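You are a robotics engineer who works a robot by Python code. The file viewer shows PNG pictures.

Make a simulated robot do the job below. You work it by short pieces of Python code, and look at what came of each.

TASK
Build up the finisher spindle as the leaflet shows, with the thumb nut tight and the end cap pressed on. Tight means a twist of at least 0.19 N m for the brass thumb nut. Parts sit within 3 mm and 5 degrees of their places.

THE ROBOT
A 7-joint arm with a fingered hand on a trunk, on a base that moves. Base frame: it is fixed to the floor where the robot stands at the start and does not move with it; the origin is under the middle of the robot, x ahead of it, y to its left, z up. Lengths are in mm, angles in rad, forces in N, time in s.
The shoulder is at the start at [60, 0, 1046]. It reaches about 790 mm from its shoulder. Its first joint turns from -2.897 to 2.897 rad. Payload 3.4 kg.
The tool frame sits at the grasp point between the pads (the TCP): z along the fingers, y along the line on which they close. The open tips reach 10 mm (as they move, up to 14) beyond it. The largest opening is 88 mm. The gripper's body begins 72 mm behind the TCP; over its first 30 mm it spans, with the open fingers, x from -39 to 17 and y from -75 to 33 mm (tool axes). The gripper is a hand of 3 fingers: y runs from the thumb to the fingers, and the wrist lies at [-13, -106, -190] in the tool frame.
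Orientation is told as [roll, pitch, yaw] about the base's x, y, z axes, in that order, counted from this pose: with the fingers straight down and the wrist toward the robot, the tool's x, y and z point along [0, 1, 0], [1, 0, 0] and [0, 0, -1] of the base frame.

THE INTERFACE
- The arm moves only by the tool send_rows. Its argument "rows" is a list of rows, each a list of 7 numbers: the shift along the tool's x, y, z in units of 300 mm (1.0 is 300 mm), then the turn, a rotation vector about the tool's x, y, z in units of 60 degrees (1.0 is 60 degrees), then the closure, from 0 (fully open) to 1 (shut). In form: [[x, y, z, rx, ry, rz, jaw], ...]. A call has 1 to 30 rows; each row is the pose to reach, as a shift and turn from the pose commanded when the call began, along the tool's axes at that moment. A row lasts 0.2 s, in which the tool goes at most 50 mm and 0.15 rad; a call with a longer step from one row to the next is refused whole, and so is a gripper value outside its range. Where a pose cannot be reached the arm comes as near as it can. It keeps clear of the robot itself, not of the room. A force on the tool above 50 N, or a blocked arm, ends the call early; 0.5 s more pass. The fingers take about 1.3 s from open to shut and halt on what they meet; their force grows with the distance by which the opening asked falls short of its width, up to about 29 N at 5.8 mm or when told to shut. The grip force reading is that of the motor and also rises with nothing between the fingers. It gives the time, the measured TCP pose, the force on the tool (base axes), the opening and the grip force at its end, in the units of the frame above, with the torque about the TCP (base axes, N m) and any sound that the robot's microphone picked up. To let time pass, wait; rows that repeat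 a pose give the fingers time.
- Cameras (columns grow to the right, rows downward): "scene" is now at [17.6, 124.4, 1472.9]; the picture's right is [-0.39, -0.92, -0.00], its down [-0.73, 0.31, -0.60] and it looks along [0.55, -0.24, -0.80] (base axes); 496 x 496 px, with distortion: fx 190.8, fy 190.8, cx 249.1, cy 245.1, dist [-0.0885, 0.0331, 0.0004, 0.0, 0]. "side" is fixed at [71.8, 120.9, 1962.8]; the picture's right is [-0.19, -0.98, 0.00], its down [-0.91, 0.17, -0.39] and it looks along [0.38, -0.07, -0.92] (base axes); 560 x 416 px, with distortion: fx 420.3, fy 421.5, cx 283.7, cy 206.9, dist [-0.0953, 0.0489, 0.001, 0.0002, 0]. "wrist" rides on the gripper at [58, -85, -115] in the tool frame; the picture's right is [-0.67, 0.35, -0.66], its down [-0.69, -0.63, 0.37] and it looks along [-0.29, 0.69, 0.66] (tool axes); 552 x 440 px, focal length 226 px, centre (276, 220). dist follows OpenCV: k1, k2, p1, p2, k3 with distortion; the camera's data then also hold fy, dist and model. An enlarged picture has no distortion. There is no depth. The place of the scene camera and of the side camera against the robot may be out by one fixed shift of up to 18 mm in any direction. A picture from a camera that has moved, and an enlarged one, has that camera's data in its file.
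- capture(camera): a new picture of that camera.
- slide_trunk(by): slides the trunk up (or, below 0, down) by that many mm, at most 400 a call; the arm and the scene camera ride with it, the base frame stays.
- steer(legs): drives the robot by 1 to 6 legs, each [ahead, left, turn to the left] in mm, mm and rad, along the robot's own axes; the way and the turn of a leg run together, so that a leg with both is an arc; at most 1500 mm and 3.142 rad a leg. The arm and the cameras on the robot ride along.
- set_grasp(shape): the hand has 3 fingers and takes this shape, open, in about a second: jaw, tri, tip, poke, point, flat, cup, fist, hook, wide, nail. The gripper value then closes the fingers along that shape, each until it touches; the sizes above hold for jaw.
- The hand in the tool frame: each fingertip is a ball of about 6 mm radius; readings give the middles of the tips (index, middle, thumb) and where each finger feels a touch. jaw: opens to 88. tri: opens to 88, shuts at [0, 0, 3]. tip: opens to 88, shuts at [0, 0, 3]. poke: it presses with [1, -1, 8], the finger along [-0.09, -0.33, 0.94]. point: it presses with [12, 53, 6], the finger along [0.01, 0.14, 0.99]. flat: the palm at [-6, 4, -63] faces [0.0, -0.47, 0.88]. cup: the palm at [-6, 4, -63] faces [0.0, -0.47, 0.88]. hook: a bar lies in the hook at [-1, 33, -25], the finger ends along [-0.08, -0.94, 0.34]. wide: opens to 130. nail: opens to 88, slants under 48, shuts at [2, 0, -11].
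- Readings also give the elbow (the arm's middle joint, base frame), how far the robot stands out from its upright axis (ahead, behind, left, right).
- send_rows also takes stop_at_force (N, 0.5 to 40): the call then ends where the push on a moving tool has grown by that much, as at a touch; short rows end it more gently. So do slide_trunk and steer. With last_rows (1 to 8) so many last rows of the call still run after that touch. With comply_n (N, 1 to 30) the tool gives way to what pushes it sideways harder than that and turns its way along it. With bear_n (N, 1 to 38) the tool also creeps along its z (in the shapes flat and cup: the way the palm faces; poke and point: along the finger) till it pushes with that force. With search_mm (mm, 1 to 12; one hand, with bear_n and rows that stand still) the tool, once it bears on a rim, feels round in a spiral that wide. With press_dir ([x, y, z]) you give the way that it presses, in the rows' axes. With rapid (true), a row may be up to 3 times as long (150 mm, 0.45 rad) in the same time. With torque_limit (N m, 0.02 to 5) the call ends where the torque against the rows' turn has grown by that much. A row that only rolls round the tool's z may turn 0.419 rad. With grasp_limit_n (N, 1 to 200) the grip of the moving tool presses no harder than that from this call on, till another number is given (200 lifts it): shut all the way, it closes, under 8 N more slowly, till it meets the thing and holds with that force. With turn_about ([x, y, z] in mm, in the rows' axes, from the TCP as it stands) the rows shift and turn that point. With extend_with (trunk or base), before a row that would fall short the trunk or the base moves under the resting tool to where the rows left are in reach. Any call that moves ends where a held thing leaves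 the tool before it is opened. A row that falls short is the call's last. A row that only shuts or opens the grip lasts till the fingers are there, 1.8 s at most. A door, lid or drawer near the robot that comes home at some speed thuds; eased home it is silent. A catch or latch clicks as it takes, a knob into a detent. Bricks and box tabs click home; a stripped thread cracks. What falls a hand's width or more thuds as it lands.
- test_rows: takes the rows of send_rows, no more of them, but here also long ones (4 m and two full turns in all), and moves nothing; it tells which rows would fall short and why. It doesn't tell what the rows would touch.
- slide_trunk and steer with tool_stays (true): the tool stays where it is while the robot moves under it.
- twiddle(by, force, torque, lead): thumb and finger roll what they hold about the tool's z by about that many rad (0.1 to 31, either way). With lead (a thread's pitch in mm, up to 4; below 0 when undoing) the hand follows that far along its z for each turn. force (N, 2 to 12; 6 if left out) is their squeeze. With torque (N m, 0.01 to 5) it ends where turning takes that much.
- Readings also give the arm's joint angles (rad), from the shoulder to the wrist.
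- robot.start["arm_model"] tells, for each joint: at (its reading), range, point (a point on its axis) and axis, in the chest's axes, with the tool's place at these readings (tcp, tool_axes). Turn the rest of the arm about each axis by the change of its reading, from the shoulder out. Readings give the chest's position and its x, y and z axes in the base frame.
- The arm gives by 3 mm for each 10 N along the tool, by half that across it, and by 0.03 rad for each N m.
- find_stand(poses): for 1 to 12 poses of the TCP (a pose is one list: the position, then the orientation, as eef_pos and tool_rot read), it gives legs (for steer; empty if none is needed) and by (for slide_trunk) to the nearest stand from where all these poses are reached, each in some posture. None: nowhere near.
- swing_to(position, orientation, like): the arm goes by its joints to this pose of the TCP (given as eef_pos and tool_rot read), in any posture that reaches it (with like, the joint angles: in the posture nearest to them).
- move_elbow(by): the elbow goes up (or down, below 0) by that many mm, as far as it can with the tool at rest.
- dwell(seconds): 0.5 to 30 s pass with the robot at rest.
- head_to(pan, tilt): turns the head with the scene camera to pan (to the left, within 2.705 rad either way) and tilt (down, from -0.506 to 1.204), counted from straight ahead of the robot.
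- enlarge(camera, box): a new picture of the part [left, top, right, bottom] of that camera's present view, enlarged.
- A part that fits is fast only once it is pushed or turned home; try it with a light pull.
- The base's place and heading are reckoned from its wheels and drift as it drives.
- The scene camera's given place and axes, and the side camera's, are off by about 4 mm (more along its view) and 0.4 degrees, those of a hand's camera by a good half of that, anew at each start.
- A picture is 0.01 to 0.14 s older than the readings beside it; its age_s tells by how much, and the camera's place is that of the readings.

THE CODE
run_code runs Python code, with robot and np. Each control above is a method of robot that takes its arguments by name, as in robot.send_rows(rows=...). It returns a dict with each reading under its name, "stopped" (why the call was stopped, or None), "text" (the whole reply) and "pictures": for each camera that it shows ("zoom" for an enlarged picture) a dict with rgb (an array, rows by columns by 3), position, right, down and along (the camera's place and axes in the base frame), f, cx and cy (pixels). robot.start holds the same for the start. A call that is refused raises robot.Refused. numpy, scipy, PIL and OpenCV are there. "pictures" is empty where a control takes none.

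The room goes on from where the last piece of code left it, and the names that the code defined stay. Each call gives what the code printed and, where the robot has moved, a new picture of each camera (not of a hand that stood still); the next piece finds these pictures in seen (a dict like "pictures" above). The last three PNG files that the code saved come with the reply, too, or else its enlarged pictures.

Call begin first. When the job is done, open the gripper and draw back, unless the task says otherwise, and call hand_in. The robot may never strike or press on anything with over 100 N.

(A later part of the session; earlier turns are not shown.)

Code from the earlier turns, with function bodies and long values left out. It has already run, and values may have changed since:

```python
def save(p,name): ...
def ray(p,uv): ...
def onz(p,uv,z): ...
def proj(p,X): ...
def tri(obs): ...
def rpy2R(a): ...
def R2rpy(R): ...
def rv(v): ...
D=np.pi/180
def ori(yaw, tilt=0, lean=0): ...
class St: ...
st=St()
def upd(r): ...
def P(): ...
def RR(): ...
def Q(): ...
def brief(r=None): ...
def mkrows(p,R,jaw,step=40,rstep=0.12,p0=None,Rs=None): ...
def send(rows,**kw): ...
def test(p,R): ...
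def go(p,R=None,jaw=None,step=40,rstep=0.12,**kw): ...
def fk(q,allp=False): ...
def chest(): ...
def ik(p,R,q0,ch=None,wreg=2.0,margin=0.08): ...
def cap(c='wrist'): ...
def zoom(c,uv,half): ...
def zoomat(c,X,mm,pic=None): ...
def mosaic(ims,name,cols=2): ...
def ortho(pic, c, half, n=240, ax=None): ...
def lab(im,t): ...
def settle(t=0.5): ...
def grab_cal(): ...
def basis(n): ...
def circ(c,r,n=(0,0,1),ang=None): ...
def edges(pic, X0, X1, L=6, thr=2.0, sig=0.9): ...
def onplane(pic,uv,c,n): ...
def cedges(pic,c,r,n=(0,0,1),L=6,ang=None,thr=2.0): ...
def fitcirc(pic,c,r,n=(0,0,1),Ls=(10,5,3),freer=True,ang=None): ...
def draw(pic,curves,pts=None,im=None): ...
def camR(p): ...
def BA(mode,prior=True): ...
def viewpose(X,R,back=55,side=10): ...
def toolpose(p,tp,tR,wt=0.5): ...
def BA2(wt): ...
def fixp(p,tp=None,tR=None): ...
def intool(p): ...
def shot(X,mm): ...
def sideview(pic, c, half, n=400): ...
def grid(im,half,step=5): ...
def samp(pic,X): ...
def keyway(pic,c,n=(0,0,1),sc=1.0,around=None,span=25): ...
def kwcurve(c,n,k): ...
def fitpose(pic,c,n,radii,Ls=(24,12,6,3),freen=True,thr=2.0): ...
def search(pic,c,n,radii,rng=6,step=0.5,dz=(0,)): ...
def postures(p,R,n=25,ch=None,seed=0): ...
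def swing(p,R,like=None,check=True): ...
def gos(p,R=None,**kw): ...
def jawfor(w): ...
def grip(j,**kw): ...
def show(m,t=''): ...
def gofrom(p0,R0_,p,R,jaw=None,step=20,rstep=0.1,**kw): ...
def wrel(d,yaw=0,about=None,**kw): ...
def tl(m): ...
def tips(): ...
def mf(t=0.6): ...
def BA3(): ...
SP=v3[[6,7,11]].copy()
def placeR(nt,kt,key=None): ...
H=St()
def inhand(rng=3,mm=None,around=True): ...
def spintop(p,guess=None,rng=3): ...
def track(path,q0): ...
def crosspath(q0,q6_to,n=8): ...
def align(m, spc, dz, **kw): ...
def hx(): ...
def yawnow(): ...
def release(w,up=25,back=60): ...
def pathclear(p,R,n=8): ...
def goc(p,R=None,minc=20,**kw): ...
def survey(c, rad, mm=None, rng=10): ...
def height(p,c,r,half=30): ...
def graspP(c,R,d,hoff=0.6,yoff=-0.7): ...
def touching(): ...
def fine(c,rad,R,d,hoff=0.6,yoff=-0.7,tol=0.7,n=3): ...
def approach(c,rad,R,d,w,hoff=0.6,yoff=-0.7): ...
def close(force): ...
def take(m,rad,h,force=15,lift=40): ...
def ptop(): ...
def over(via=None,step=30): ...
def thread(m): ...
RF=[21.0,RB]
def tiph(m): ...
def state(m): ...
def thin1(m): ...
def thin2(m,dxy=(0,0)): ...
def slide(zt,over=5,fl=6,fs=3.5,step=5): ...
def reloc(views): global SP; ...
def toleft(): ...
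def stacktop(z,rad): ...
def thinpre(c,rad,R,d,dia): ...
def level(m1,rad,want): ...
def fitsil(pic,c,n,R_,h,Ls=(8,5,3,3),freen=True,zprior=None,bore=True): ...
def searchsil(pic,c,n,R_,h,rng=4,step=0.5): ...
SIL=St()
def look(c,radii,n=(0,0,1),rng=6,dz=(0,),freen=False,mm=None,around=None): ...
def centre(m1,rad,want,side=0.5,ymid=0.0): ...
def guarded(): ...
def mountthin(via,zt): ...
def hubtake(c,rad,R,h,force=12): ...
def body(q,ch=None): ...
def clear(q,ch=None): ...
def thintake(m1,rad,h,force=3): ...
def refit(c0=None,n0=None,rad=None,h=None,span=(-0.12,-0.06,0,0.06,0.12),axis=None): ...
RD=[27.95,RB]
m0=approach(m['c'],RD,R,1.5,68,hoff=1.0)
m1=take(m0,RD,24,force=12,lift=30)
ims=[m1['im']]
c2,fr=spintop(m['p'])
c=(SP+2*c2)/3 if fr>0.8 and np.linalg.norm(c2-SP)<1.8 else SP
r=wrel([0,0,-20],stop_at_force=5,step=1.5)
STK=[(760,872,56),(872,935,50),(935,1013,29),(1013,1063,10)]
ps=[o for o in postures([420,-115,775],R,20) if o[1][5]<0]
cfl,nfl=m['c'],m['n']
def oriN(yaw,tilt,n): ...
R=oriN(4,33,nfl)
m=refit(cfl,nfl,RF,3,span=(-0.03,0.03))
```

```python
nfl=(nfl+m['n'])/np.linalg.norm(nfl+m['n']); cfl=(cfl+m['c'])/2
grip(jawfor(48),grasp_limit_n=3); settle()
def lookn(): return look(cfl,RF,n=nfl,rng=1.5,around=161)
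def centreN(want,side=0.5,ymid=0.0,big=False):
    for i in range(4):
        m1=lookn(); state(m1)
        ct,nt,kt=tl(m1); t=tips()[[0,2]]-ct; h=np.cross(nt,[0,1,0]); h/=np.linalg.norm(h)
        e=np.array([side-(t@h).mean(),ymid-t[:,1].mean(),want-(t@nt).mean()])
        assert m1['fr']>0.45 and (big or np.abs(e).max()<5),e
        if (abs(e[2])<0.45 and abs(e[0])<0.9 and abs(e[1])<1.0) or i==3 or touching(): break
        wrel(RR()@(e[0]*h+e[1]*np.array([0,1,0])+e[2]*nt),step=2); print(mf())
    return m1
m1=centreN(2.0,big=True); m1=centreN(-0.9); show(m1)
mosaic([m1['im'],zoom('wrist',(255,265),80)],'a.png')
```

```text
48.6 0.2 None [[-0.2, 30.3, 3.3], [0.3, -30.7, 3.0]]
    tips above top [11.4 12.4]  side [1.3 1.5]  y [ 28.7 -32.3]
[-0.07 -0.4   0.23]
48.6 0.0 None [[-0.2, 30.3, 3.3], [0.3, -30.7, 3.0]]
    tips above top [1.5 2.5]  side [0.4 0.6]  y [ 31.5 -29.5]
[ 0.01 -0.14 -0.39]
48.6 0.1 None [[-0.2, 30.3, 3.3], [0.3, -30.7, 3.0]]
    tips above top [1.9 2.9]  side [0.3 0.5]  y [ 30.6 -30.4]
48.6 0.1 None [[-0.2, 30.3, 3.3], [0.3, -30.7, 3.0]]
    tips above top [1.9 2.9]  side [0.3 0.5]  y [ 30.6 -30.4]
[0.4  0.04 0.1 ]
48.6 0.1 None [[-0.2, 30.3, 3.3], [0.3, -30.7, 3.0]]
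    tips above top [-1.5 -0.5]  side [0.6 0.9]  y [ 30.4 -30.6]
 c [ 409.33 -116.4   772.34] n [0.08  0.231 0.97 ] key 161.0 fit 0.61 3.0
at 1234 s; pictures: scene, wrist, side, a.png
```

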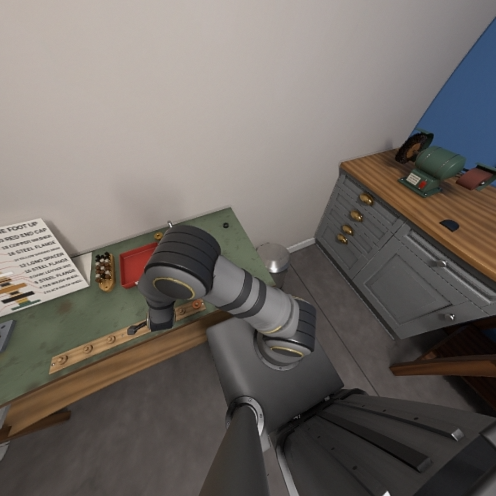

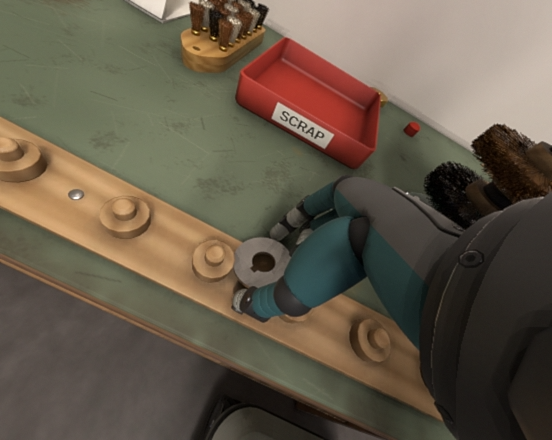

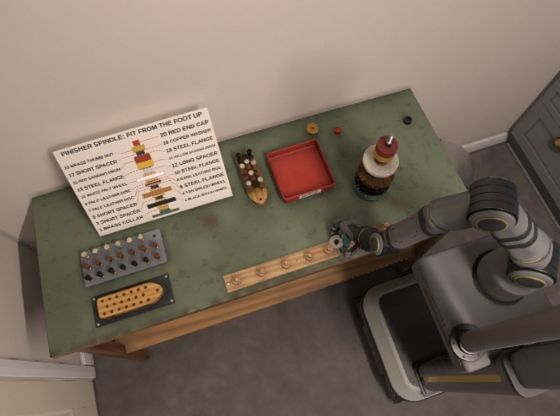

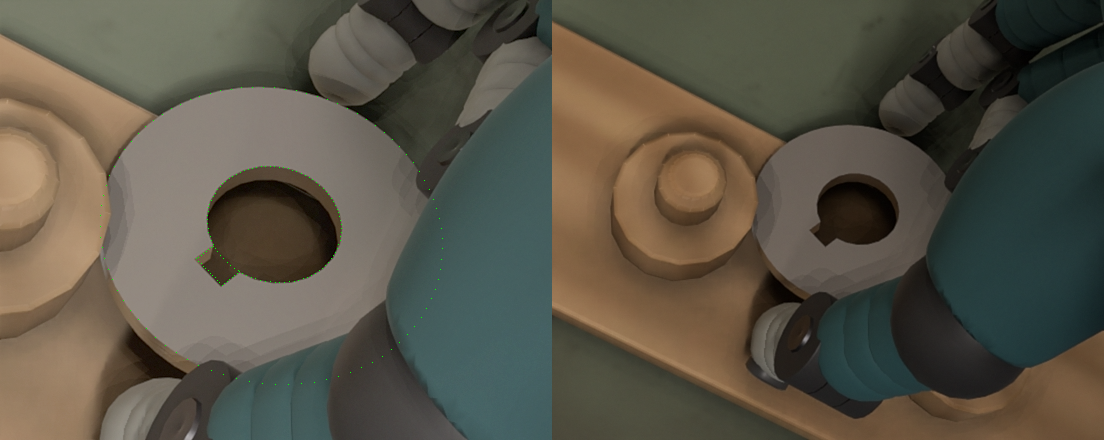

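```python
H.ct,H.nt,H.kt=tl(m1); H.rad=RF; H.h=3; nt0=H.nt.copy()
send([[0,0,0,0,0,0,jawfor(w)] for w in np.linspace(45,39,10)],grasp_limit_n=3); settle(); m2=inhand(); show(m2,'touch'); state(m2); assert m2['fr']>0.45 and H.nt@nt0>0.995
grip(1.0,grasp_limit_n=3); mf(0.8); m2=inhand(); show(m2,'closed'); state(m2); assert m2['fr']>0.45 and H.nt@nt0>0.993
r=wrel([1.5,-0.2,3.5],step=1); print(mf(0.8)); m3=refit(); show(m3); state(m3); H.ct,H.nt,H.kt=tl(m3); assert m3['fr']>0.45 and H.nt@nt0>0.98
r=wrel([4,0,16],step=1.5); print(mf(1.5)); m3=refit(); show(m3); state(m3); H.ct,H.nt,H.kt=tl(m3); print(H.nt)
mosaic([m2['im'],m3['im']],'a.png')
```

```text
touch c [ 409.83 -116.28  772.27] n [0.08  0.225 0.971] key 160.9 fit 0.6 2.9
39.7 0.1 [[-0.5, 21.2, 2.7], None, [0.0, -20.8, 2.8]] [[-0.2, 26.4, 4.3], [-0.1, -27.3, 2.4]]
    tips above top [-2.4 -0.2]  side [1.1 0.2]  y [ 25.9 -27.8]
closed c [ 410.19 -117.02  772.21] n [0.081 0.225 0.971] key 160.4 fit 0.6 2.9
37.6 3.2 [[-1.0, 21.3, 2.9], None, [0.5, -21.8, 1.9]] [[0.3, 25.3, 2.9], [-0.1, -25.7, 2.8]]
    tips above top [-0.7 -0.5]  side [1.5 1.1]  y [ 24.5 -26.5]
[-0.06  0.   -0.13]
[np.float64(0.62), np.float64(0.62), np.float64(0.62), np.float64(0.61), np.float64(0.61), np.float64(0.61)]
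 c [ 413.3  -117.03  776.9 ] n [0.085 0.207 0.975] key 160.3 fit 0.62 8.0
37.6 3.2 [[0.0, 20.5, 2.8], None, [-0.2, -21.4, 1.3]] [[0.3, 25.3, 2.9], [-0.1, -25.7, 2.8]]
    tips above top [-0.9 -0.9]  side [1.6 1.2]  y [ 24.7 -26.3]
[ 0.06 -0.21 -0.27]
[np.float64(0.63), np.float64(0.62), np.float64(0.62), np.float64(0.62), np.float64(0.62), np.float64(0.62)]
 c [ 416.49 -118.11  792.27] n [0.09  0.207 0.974] key 162.6 fit 0.63 7.4
37.1 2.7 [[0.5, 20.8, 2.8], None, [-0.8, -20.4, 2.2]] [[0.2, 25.2, 3.9], [-1.4, -25.0, 1.6]]
    tips above top [-1.7 -0.5]  side [ 2.3 -0.2]  y [ 24.4 -25.8]
[ 5.23137573e-01 -4.99295322e-04 -8.52265263e-01]
at 1244 s; pictures: scene, wrist, side, a.png
```

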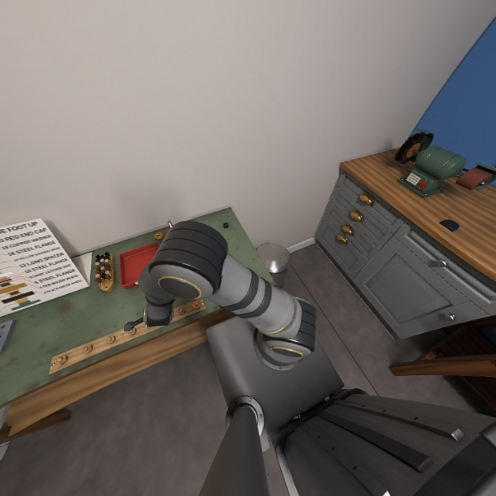

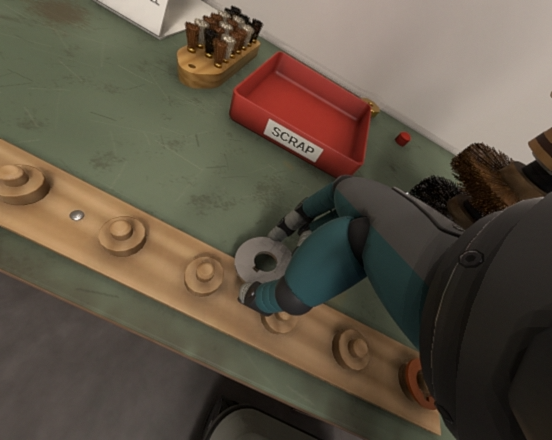

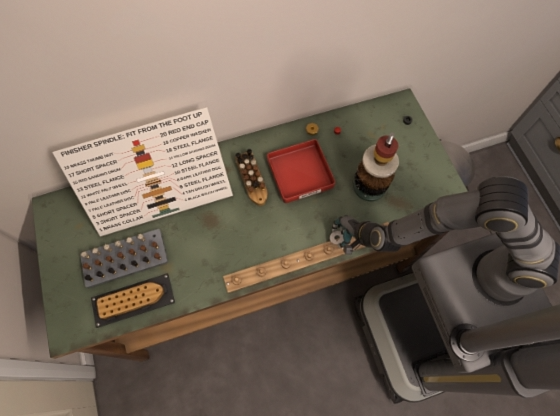

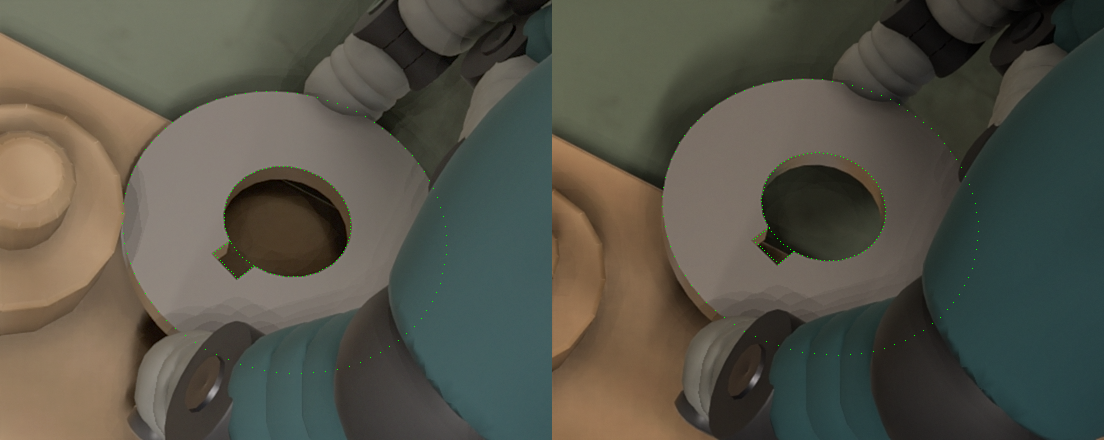

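```python
import inspect
print(P(), Q(), R2rpy(RR()) if 'R2rpy' in globals() else None)
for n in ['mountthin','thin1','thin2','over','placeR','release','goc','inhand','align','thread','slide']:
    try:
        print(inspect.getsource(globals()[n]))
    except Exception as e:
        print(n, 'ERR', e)
print(STK)
print(vars(H))
```

```text
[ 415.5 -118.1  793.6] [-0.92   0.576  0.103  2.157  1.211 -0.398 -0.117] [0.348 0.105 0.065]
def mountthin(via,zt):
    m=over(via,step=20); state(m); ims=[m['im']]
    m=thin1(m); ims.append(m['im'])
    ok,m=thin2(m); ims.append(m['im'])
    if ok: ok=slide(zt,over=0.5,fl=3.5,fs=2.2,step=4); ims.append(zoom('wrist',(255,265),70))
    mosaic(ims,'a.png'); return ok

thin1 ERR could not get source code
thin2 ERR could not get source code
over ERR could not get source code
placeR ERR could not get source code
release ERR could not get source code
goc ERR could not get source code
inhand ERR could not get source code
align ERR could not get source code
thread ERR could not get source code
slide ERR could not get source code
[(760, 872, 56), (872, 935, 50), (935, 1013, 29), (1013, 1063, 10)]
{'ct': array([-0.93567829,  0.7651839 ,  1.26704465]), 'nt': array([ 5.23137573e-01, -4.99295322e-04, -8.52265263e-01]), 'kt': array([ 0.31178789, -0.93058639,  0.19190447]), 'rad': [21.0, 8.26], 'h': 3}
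at 1244 s; pictures: none, as the robot has not moved
```

```python
import dis
def dec(f):
    out=[];line=None;cur=[]
    for i in dis.get_instructions(f):
        ln=i.positions.lineno if hasattr(i,'positions') and i.positions else i.starts_line
        if ln is not None and ln!=line:
            if cur: out.append(' '.join(cur))
            cur=[];line=ln
        o=i.opname
        if o in('RESUME','PUSH_NULL','PRECALL','CACHE','POP_TOP','NOP','COPY','SWAP','EXTENDED_ARG'): continue
        a=i.argrepr.replace('NULL + ','').replace(' + NULL','').replace('NULL|self + ','').replace(' + NULL|self','')
        if o.startswith('LOAD_ATTR') or o.startswith('LOAD_METHOD'): cur.append('.'+a)
        elif o.startswith('LOAD'): cur.append(a[:40])
        elif o.startswith('STORE'): cur.append('->'+a+';')
        elif o.startswith('CALL'): cur.append('()%s'%(i.arg))
        elif o in('BINARY_OP','COMPARE_OP'): cur.append(a)
        elif o=='BINARY_SUBSCR': cur.append('[]')
        else: cur.append(o.lower()[:10])
    out.append(' '.join(cur)); print('\n'.join(out))
for n in ['over','thin1','thin2','slide','release','placeR']:
    print('==',n); dec(globals()[n])
```

```text
== over
placeR H .nt H .kt ()2 ->Rp; print 'place rpy' np .degrees|self R2rpy Rp ()1 ()1 .round|self 1 ()1 ()2
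SP 2 [] H .h + 35 + ->zt;
via to_bool pop_jump_i build_list get_iter for_iter unpack_seq ->p, R; goc p, R step 0.08 ('step', 'rstep') ()4 print Q ()0 ()1 jump_backw end_for
goc SP 0 0 H .h 25 + build_list + Rp H .ct @ - Rp, step 0.08 ('step', 'rstep') ()4 settle ()0
inhand ()0 ->m; show m 'over' ()2 print Q ()0 H .ct .round|self 2 ()1 H .nt .round|self 3 ()1 ()3 m 'fr' [] 0.45 bool(>) pop_jump_i  raise_vara
align m SP H .h 6 + 8 ('step',) ()4 ->r; settle ()0 inhand ()0 ->m; show m 'near' ()2 print m 'c' [] SP - .round|self 2 ()1 ()1 m return_val
== thin1
m 'fr' [] 0.45 bool(>) pop_jump_i abs m 'ang' [] KEY - ()1 3 bool(<) pop_jump_i np .linalg .norm|self m 'c' [] SP - None 2 binary_sli ()1 3 bool(<) pop_jump_i  raise_vara
align m SP -4 2.5 3 ('stop_at_force', 'step') ()5 ->r; mf ()0 ->f, r; 'stopped' [] to_bool pop_jump_i  f ()0 raise_vara
guarded ()0 ->m; show m 'thread' ()2 spintop m 'p' [] ()1 unpack_seq ->c2, fr; print 'tip' c2 SP - .round|self 2 ()1 round fr 2 ()2 'off' m 'c' [] c2 - .round|self 2 ()1 ()5
fr 0.8 bool(>) pop_jump_i np .linalg .norm|self c2 SP - ()1 1.8 bool(<) pop_jump_i SP 2 c2 * + 3 / jump_forwa SP ->c;
align m, c H .h 24 - 2.5 3 ('stop_at_force', 'step') ()5 ->r; mf ()0 ->f, r; 'stopped' [] to_bool pop_jump_i  f ()0 raise_vara
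guarded ()0 ->m; show m 'low' ()2 print 'off' m 'c' [] SP - .round|self 2 ()1 ()2
m return_val
== thin2
wrel dxy 0 [] dxy 1 [] ptop ()0 SP 2 [] H .h + 34 - 14 - - unary_nega build_list 2.5 1.2 ('stop_at_force', 'step') ()3 ->r; mf ()0 ->f; print 'on key' f round ptop ()0 H .h - SP 2 [] - 1 ()2 st .r .get|self 'touch' ()1 st .r 'width' [] ()5
guarded ()0 ->m; show m ()1 r 'stopped' [] to_bool unary_not to_bool pop_jump_i abs f 2 [] ()1 2 < m build_tupl return_val
== slide
np .zeros|self 3 ()1 ->f;
ptop ()0 zt - 9 bool(>) pop_jump_i
min 45 ptop ()0 zt - 6 - ()2 ->dz; np .clip|self f None 2 binary_sli 0.4 * -1 1 ()3 np .abs|self f None 2 binary_sli ()1 0.7 > * ->corr;
test P ()0 0 0 dz unary_nega build_list + RR ()0 ()2 ->tx; 'every row is in reach' tx contains_o pop_jump_i  tx ()0 raise_vara
wrel corr 0 [] corr 1 [] dz unary_nega build_list fl, step ('stop_at_force', 'step') ()3 ->r; mf ()0 ->f; print f round ptop ()0 1 ()2 st .r .get|self 'touch' ()1 st .r 'width' [] Q ()0 4 None binary_sli .round|self 2 ()1 ()5
r 'stopped' [] to_bool pop_jump_i return_con
ptop ()0 zt - 9 bool(>) pop_jump_i jump_backw
wrel 0 0 ptop ()0 zt - over + unary_nega build_list fs 1.0 ('stop_at_force', 'step') ()3 ->r; mf ()0 ->f; print 'seat' f round ptop ()0 1 ()2 st .r .get|self 'touch' ()1 ()4
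return_con
== release
grip jawfor w ()1 ()1 settle ()0 brief ()0
wrel 0 0 up build_list 6 5 ('stop_at_force', 'step') ()3 ->r, r; 'stopped' [] to_bool pop_jump_i  raise_vara
wrel hx ()0 unary_nega back * 6 5 ('stop_at_force', 'step') ()3 ->r, r; 'stopped' [] to_bool pop_jump_i  raise_vara return_con
== placeR
key pop_jump_i KEY jump_forwa key ->key;
np .array|self np .cos|self key D * ()1 np .sin|self key D * ()1 0 build_list ()1 ->k; np .array|self build_list (0, 0, 1.0) list_exten ()1 ->z, kt; nt, kt nt @ * - ->kt, kt; np .linalg .norm|self kt ()1 /= ->kt;
np .array|self k np .cross|self z, k ()2 z build_list ()1 .T np .array|self kt np .cross|self nt, kt ()2 nt build_list ()1 @ return_val
at 1244 s; pictures: none, as the robot has not moved
```

```python
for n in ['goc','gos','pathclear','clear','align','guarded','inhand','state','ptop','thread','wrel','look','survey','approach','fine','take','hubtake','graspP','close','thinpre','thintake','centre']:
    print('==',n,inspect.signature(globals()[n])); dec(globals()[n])
```

```text
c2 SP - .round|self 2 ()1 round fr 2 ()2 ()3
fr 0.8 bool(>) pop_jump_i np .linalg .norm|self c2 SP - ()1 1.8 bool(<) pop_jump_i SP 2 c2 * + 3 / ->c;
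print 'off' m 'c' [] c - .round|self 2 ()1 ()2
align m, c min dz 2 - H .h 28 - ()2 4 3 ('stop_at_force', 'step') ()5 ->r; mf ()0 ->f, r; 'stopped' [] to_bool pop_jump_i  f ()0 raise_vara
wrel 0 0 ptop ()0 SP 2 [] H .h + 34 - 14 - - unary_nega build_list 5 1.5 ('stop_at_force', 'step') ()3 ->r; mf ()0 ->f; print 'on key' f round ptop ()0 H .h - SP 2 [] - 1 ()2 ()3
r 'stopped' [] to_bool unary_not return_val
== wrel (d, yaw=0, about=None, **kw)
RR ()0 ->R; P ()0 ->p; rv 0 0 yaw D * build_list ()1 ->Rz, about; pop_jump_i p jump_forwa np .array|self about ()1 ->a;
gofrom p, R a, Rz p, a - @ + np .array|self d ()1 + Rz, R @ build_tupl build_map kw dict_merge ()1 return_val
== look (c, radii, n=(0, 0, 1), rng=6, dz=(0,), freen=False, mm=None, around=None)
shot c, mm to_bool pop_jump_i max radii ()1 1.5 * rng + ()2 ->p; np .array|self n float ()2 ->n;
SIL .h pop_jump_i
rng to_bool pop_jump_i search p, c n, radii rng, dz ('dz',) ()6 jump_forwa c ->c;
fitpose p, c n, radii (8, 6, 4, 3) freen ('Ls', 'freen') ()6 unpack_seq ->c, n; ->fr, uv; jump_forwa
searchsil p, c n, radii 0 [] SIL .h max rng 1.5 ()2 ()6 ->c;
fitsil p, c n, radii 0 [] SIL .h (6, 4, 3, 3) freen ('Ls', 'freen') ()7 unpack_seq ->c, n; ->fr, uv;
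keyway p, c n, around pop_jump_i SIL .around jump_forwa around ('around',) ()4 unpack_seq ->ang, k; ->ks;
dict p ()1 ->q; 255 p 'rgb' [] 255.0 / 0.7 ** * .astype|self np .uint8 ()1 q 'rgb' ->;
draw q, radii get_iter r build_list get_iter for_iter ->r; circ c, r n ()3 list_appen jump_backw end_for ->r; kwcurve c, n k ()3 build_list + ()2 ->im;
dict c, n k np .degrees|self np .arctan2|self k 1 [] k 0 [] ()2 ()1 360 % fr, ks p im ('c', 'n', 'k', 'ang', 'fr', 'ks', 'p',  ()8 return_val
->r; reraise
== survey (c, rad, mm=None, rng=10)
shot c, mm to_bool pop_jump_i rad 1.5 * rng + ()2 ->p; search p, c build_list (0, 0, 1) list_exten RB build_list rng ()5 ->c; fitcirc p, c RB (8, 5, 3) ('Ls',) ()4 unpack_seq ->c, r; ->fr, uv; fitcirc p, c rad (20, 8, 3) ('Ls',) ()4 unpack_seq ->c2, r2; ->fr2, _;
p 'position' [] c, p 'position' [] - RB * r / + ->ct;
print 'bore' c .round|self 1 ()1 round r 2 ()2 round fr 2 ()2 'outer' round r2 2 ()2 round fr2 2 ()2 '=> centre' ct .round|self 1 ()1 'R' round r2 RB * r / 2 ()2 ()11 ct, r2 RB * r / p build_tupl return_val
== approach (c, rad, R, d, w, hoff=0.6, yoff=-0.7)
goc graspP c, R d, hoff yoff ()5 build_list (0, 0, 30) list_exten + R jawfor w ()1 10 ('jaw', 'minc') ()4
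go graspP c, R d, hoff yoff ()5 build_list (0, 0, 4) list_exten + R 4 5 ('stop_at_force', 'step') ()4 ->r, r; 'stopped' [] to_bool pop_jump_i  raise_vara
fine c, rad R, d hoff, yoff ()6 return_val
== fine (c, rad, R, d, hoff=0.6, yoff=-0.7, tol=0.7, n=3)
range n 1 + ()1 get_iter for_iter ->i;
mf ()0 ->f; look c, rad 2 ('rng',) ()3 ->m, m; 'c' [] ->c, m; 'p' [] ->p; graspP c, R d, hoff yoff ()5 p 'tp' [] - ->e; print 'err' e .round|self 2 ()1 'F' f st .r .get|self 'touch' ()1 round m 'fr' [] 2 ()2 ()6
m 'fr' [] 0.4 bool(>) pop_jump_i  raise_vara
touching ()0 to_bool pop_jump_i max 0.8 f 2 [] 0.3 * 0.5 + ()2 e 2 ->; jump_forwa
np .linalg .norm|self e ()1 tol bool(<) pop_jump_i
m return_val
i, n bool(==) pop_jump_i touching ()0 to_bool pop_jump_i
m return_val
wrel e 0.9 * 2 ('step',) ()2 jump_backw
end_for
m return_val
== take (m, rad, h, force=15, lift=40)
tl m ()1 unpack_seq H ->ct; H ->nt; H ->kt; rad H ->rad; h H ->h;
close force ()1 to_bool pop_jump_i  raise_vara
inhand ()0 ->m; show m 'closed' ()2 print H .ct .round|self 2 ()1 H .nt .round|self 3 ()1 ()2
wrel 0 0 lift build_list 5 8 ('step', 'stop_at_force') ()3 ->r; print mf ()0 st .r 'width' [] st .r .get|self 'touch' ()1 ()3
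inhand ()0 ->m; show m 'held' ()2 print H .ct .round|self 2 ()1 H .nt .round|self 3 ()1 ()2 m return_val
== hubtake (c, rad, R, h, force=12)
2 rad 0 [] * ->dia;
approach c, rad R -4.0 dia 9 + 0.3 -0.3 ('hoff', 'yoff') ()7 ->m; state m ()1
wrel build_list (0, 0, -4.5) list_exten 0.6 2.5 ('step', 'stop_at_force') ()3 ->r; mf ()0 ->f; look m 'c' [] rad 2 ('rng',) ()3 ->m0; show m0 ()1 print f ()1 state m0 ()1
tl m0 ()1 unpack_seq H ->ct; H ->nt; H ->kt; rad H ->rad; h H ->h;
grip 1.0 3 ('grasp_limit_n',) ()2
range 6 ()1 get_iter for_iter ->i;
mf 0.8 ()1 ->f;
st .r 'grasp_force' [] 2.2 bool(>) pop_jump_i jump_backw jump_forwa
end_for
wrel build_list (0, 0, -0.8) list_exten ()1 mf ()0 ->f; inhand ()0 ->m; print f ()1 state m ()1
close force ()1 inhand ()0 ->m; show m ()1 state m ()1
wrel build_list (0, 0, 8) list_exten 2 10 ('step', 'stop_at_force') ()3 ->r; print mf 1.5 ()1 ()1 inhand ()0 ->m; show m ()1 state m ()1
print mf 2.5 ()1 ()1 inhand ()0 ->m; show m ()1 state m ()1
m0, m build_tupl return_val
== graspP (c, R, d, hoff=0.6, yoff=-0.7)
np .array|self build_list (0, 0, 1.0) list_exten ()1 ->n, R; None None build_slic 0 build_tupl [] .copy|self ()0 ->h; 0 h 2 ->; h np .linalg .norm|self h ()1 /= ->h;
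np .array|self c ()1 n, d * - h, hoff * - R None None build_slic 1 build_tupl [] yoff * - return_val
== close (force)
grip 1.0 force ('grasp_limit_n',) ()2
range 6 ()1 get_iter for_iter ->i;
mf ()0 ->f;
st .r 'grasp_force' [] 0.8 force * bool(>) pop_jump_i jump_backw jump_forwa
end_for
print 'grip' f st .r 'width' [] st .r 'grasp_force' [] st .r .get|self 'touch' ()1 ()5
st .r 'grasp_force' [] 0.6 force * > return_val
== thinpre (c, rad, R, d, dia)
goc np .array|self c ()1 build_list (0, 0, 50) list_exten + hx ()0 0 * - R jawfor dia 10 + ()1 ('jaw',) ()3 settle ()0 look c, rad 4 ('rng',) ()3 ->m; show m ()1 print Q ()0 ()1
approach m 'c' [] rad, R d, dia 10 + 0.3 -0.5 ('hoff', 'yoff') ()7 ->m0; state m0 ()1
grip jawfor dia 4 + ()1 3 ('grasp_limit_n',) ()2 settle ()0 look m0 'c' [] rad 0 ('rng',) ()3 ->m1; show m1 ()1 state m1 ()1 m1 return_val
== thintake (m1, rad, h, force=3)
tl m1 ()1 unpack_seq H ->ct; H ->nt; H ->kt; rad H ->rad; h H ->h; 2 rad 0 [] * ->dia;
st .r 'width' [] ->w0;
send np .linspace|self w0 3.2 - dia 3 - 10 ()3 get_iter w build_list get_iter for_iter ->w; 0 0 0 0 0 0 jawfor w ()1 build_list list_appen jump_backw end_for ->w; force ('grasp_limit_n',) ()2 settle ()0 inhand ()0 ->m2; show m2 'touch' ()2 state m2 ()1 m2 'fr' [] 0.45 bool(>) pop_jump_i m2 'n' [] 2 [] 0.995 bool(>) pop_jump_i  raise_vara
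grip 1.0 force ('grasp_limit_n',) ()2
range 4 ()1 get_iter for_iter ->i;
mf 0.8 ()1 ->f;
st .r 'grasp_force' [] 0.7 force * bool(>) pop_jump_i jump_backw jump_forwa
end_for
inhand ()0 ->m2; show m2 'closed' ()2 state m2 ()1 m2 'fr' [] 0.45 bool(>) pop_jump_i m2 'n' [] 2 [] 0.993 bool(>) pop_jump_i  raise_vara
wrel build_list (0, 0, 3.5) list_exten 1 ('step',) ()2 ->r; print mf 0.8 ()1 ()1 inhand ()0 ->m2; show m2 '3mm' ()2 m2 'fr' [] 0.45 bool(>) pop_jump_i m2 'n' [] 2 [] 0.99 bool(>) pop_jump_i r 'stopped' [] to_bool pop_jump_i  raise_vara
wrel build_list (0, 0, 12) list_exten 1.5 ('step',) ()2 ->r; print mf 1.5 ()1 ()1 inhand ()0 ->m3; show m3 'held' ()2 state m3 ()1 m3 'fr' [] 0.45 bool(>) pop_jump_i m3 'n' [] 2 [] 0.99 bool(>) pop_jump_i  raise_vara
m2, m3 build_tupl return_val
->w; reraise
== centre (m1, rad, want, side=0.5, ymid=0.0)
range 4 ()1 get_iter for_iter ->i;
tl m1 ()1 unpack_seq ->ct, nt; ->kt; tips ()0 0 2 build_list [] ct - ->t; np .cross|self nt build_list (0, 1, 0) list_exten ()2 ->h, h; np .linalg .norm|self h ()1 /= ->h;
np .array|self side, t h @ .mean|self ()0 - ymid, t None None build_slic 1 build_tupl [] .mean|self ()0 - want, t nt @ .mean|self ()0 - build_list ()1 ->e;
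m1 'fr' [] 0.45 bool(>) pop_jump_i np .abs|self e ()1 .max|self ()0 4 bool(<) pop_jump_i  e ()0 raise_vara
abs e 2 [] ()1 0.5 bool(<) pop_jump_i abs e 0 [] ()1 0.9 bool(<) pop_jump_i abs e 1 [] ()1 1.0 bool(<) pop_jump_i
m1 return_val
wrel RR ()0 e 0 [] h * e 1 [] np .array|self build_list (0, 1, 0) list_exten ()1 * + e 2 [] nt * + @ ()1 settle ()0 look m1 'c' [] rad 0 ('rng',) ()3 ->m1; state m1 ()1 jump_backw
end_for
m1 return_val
at 1244 s; pictures: none, as the robot has not moved
```

```python
r=wrel([0,0,25],step=5,stop_at_force=6); print(mf(), r['stopped'])
m=inhand(); show(m); state(m); print(P(),Q())
Rp=placeR(H.nt,H.kt); print('place',np.degrees(R2rpy(Rp)))
for p,R in [([450,-80,860],ori(12,33)),([470,-40,870],ori(15,33)),([510,-80,950],ori(28,33)),([530,-170,1105],ori(28,33))]:
    print(p,test(np.array(p,float),R)[:200])
m['im'].save('a.png') if hasattr(m['im'],'save') else mosaic([m['im']],'a.png')
```

```text
[-0.18 -0.13 -0.39] None
 c [ 416.46 -115.76  818.77] n [0.113 0.191 0.975] key 159.9 fit 0.63 2.6
36.9 2.9 [[0.3, 21.4, 2.9], None, [-0.3, -21.5, 2.2]] [[0.2, 25.5, 3.9], [1.0, -26.8, 2.6]]
    tips above top [-1.6 -1.2]  side [1.5 1.6]  y [ 25.  -27.3]
[ 416.5 -115.3  820.5] [-0.937  0.487  0.087  2.175  1.388 -0.368 -0.291]
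place [30.51552755 -1.2447018  31.16677578]
[450, -80, 860] every row is in reach
fingertips at the last pose, as now bent (base frame): [[474.0, -74.0, 855.0], [453.0, -111.0, 892.0], [424.0, -85.0, 857.0]]
[470, -40, 870] every row is in reach
fingertips at the last pose, as now bent (base frame): [[493.0, -32.0, 865.0], [474.0, -71.0, 902.0], [444.0, -46.0, 867.0]]
[510, -80, 950] every row is in reach
fingertips at the last pose, as now bent (base frame): [[531.0, -67.0, 945.0], [521.0, -108.0, 982.0], [486.0, -91.0, 947.0]]
[530, -170, 1105] every row is in reach
fingertips at the last pose, as now bent (base frame): [[551.0, -156.0, 1100.0], [541.0, -198.0, 1137.0], [506.0, -181.0, 1103.0]]
at 1246 s; pictures: scene, wrist, side, a.png
```

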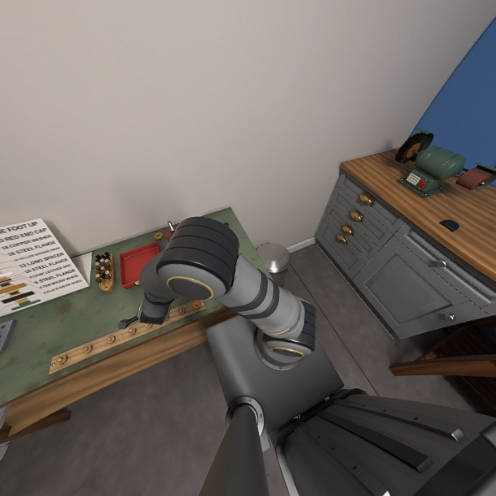

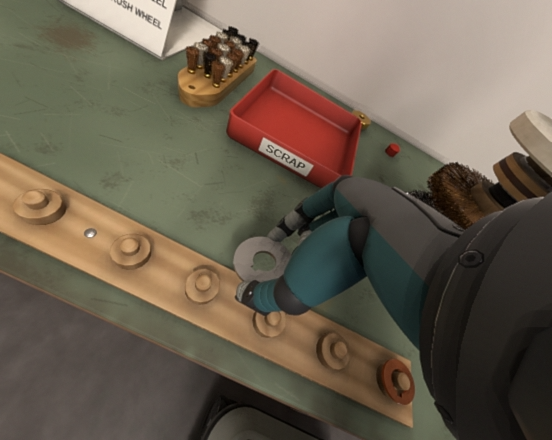

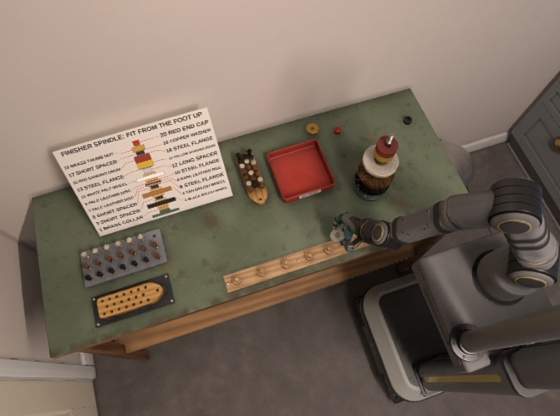

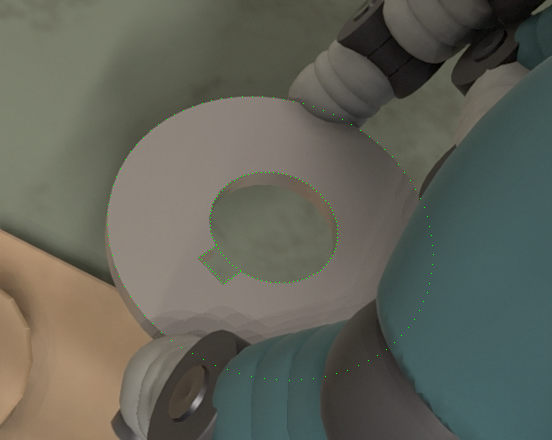

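```python
for p,R in [([450,-80,865],ori(12,33)),([470,-45,880],ori(17,33)),([510,-80,950],ori(28,33))]:
    goc(np.array(p,float),R,step=20,rstep=0.08); print(P(),Q(),st.r['width'])
settle(); m=inhand(); show(m); state(m)
mosaic([m['im']],'a.png')
```

```text
[450.3 -82.5 864.3] [-0.637  0.464  0.281  2.168  0.6   -0.38   0.272] 36.1
[470.1 -42.8 878.8] [-0.641  0.529  0.258  1.981  0.564 -0.234  0.211] 36.1
[508.1 -81.8 951. ] [-0.009  0.45   0.74   1.941  0.227  0.07   0.176] 36.9
 c [508.23 -81.48 949.17] n [ 0.034 -0.039  0.999] key 184.5 fit 0.61 3.4
36.9 3.1 [[0.0, 20.9, 2.5], None, [0.0, -20.8, 2.4]] [[-0.2, 24.4, 4.2], [-0.5, -25.0, 2.1]]
    tips above top [-1.9 -0.8]  side [1.7 0.4]  y [ 23.7 -25.7]
at 1250 s; pictures: scene, wrist, side, a.png
```

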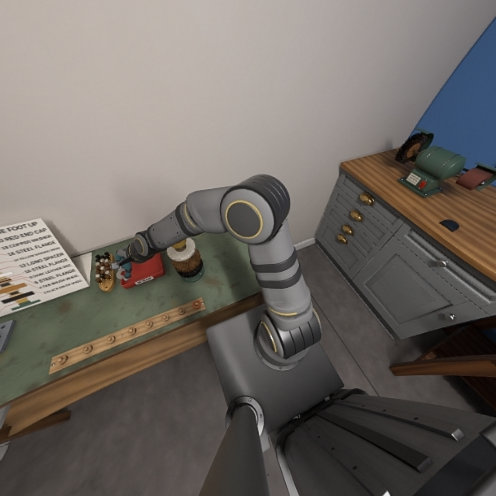

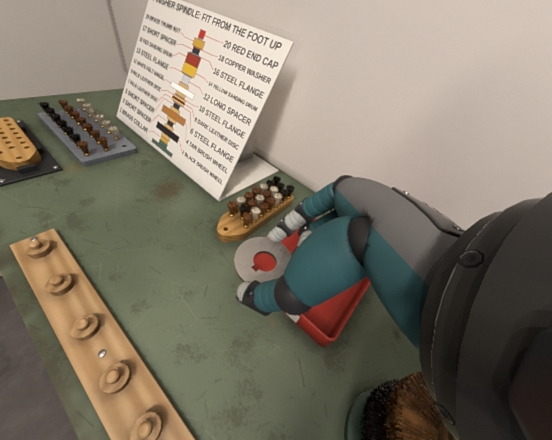

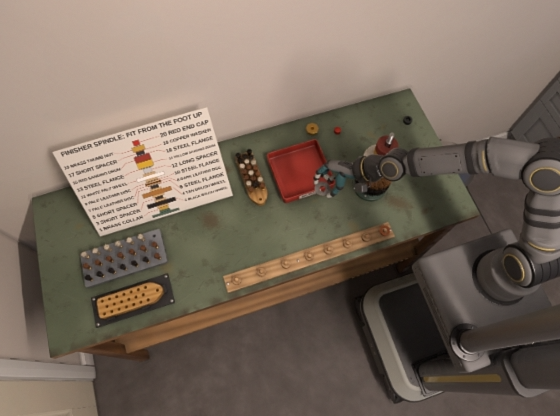

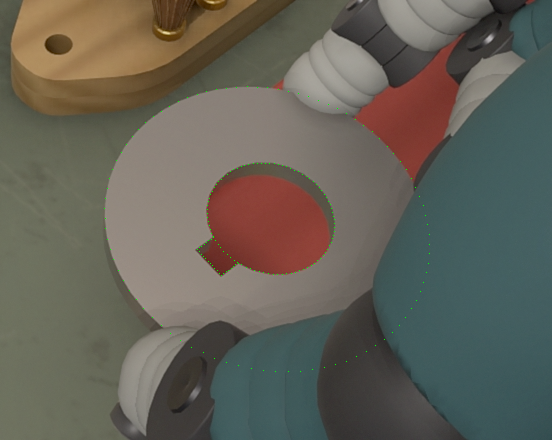

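```python
m=over([(np.array([520,-130,1060.]),ori(28,33)),(np.array([535,-180,1105.]),ori(28,33))],step=20); state(m); ims=[m['im']]
print(P(),Q())
mosaic(ims,'a.png')
```

```text
place rpy [30.2 -0.7 30.7]
[0.459 0.182 1.07  1.892 0.442 0.426 0.031]
[ 0.719 -0.016  1.093  1.859  0.759  0.703 -0.241]
over c [ 573.86 -266.25 1091.33] n [ 0.023 -0.012  1.   ] key 187.2 fit 0.6 2.6
[ 0.808  0.052  0.955  1.838  0.768  0.85  -0.504] [-0.68  0.65  1.25] [ 0.485  0.018 -0.874]
near c [ 570.91 -265.95 1070.77] n [-0.004 -0.004  1.   ] key 187.2 fit 0.61 2.6
[-0.97 -0.3   8.46]
36.9 2.8 [[0.1, 20.9, 3.7], None, [0.1, -20.5, 2.5]] [[-0.2, 24.4, 4.2], [-0.5, -25.0, 2.1]]
    tips above top [-1.9 -1.1]  side [1.9 0.6]  y [ 23.7 -25.7]
[ 570.9 -266.  1072.5] [ 0.806  0.045  0.956  1.909  0.817  0.782 -0.588]
at 1257 s; pictures: scene, wrist, side, a.png
```

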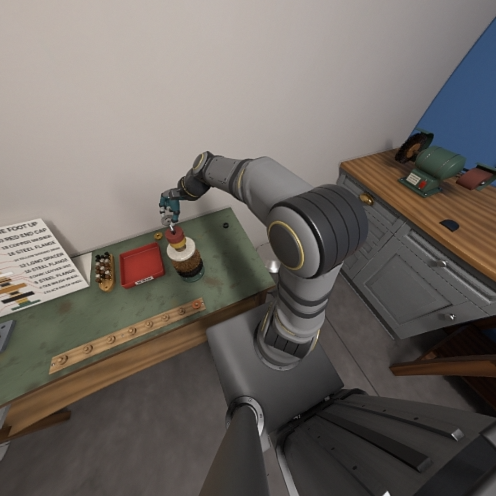

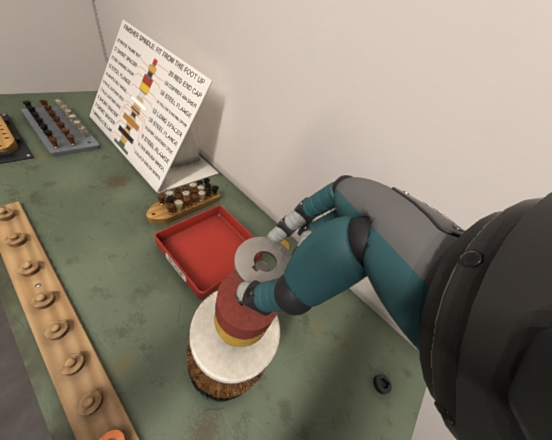

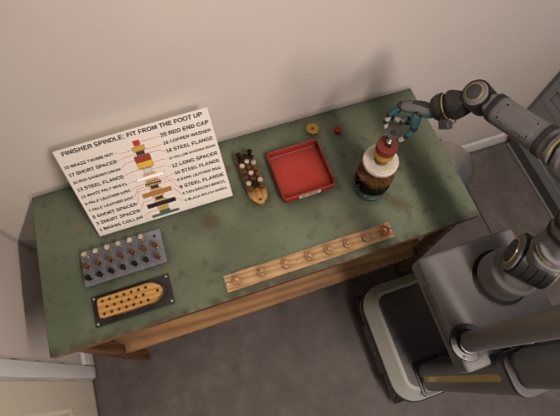

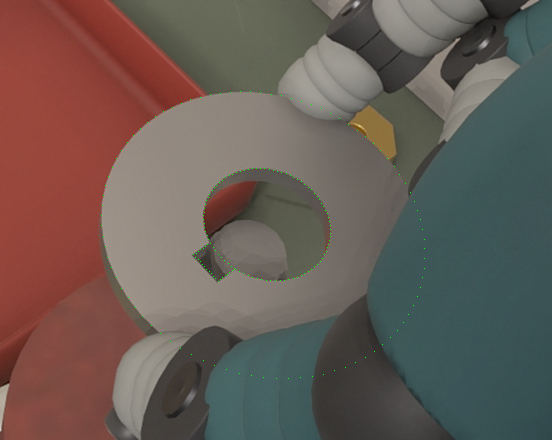

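```python
m=thin1(m); state(m); print(P(),Q(),ptop())
mosaic([m['im'],zoom('wrist',(255,265),70)],'a.png')
```

```text
thread c [ 572.75 -265.54 1058.75] n [-0.     0.004  1.   ] key 187.5 fit 0.6 2.3
tip [0.27 0.38 0.  ] 1.0 off [ 0.6  -0.28 -3.56]
low c [ 571.51 -264.3  1039.93] n [-0.001 -0.011  1.   ] key 187.0 fit 0.53 2.0
off [ -0.37   1.35 -22.38]
36.9 3.0 [[0.7, 20.4, 3.4], None, [0.2, -20.8, 2.2]] [[-0.2, 24.4, 4.2], [-0.5, -25.0, 2.1]]
    tips above top [-1.7 -0.5]  side [1.8 0.6]  y [ 23.5 -25.9]
[ 570.6 -264.9 1041.7] [ 0.785  0.11   0.96   1.967  0.822  0.691 -0.644] 1039.9057534478984
at 1262 s; pictures: scene, wrist, side, a.png
```

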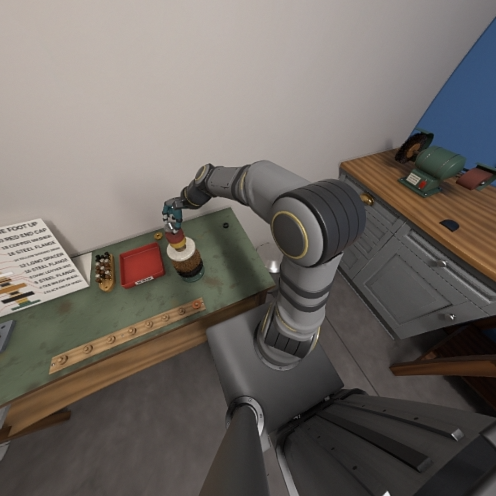

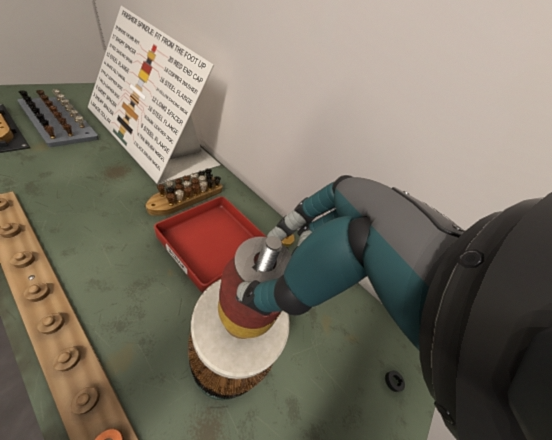

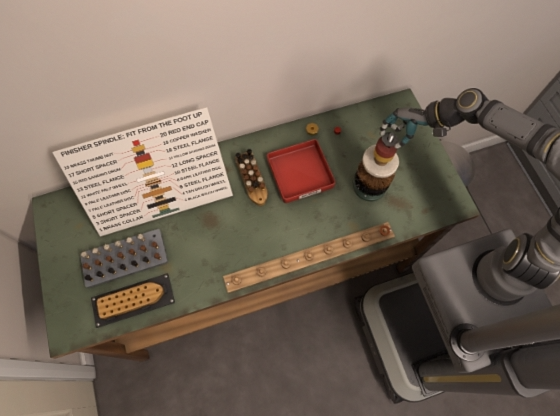

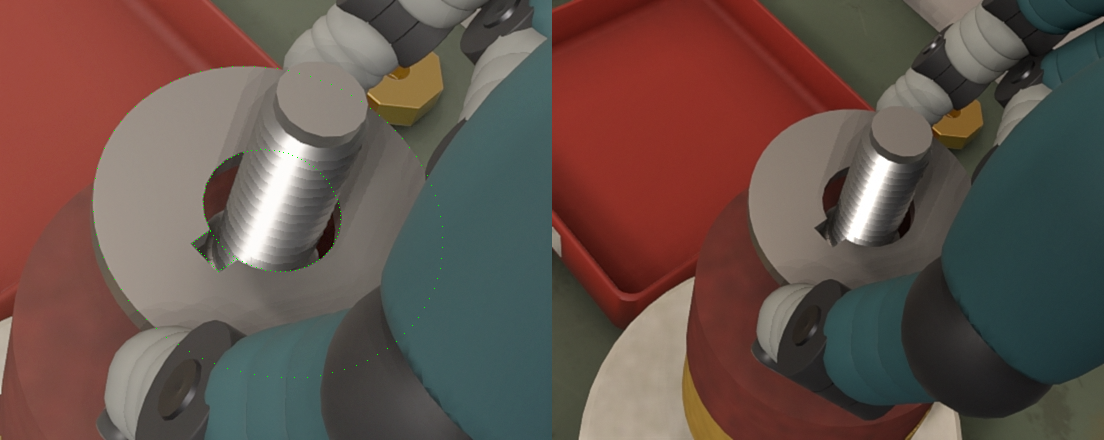

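```python
r=wrel([0.35,-1.2,-(ptop()-(SP[2]-39))],stop_at_force=2.5,step=1.2); print(r['stopped'],mf(),ptop()-SP[2],st.r.get('touch'))
m=guarded(); show(m); state(m)
mosaic([m['im'],zoom('wrist',(255,265),70)],'a.png')
```

```text
None [-0.4   1.27  0.39] -39.10112709577095 [[-0.1, 21.6, 2.6], None, [-0.5, -20.8, 2.1]]
 c [ 571.48 -265.8  1023.93] n [ 0.018 -0.035  0.999] key 187.1 fit 0.5 2.5
36.9 3.0 [[-0.1, 21.6, 2.6], None, [-0.5, -20.8, 2.1]] [[-0.2, 24.4, 4.2], [0.8, -25.2, 1.6]]
    tips above top [-1.6  0.5]  side [1.  0.7]  y [ 23.2 -26.4]
at 1266 s; pictures: scene, wrist, side, a.png
```

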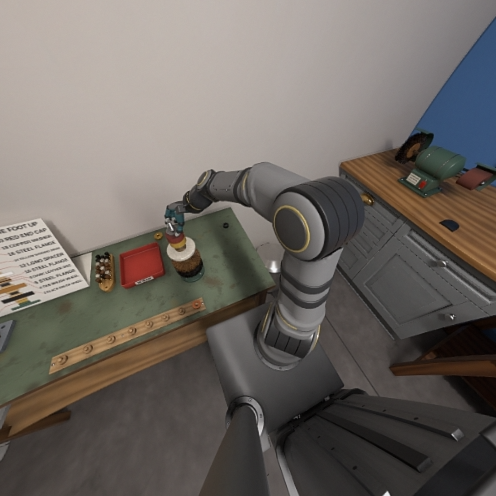

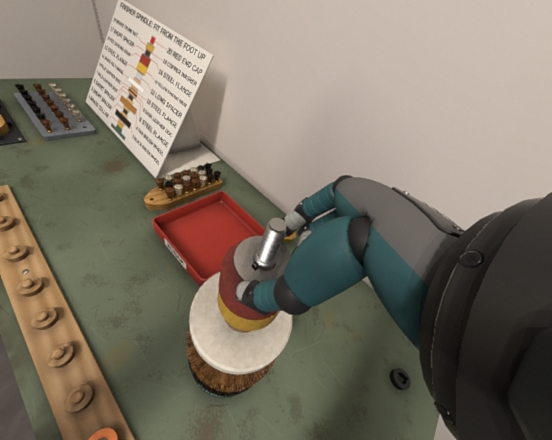

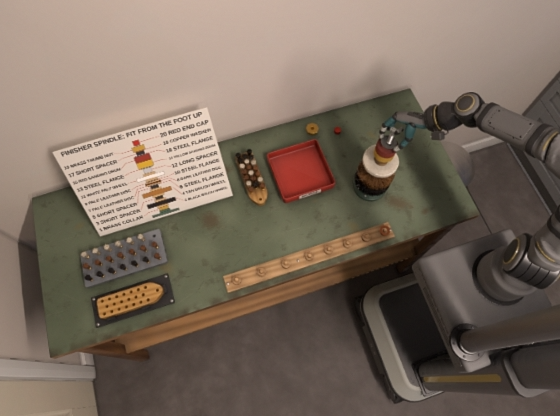

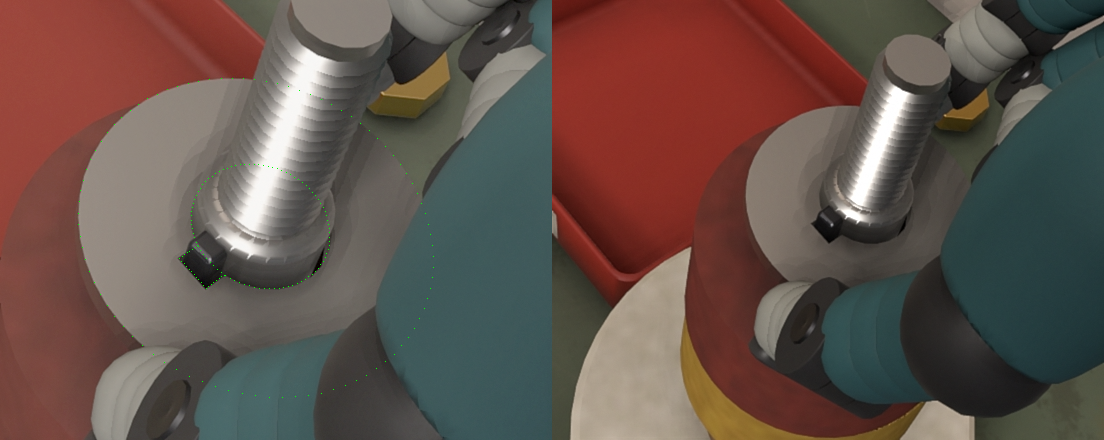

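```python
r=wrel([0,0.4,-3.8],stop_at_force=2,step=1.0); print(r['stopped'],mf(),ptop(),st.r.get('touch'))
m=guarded(); show(m); ims=[m['im']]
release(58,up=22,back=75)
settle(); p=shot(np.array([SP[0],SP[1],1020.]),50)
print(P(),Q())
try: print(stacktop(1014.5,RF))
except Exception as e: print(e)
ims.append(draw(p,[circ(np.array([SP[0],SP[1],1014.5]),21.0)]))
mosaic(ims,'a.png')
```

```text
stopped: stopped in row 4: the force on the tool changed by as much as was asked; the commanded pose now lies on the row's line, as far along as the tool got
stopped in row 4: the force on the tool changed by as much as was asked; the commanded pose now lies on the row's line, as far along as the tool got [0.51 0.21 2.01] 1020.3544483190515 [[0.0, 21.4, 3.1], None, [-0.7, -22.7, 5.1]]
 c [ 571.86 -266.01 1020.74] n [ 0.019 -0.044  0.999] key 186.2 fit 0.48 2.5
t 1269.6 p [570.9, -267.3, 1024.3] rot [0.512, -0.017, 0.538] F [-0.4, -0.2, 0.8] T [-0.02, 0.05, -0.01] w 60.8 g 0.1 
[ 610.2 -331.  1045.7] [ 0.826  0.241  0.85   1.831  0.71   0.808 -0.695]
can't multiply sequence by non-int of type 'float'
at 1275 s; pictures: scene, wrist, side, a.png
```

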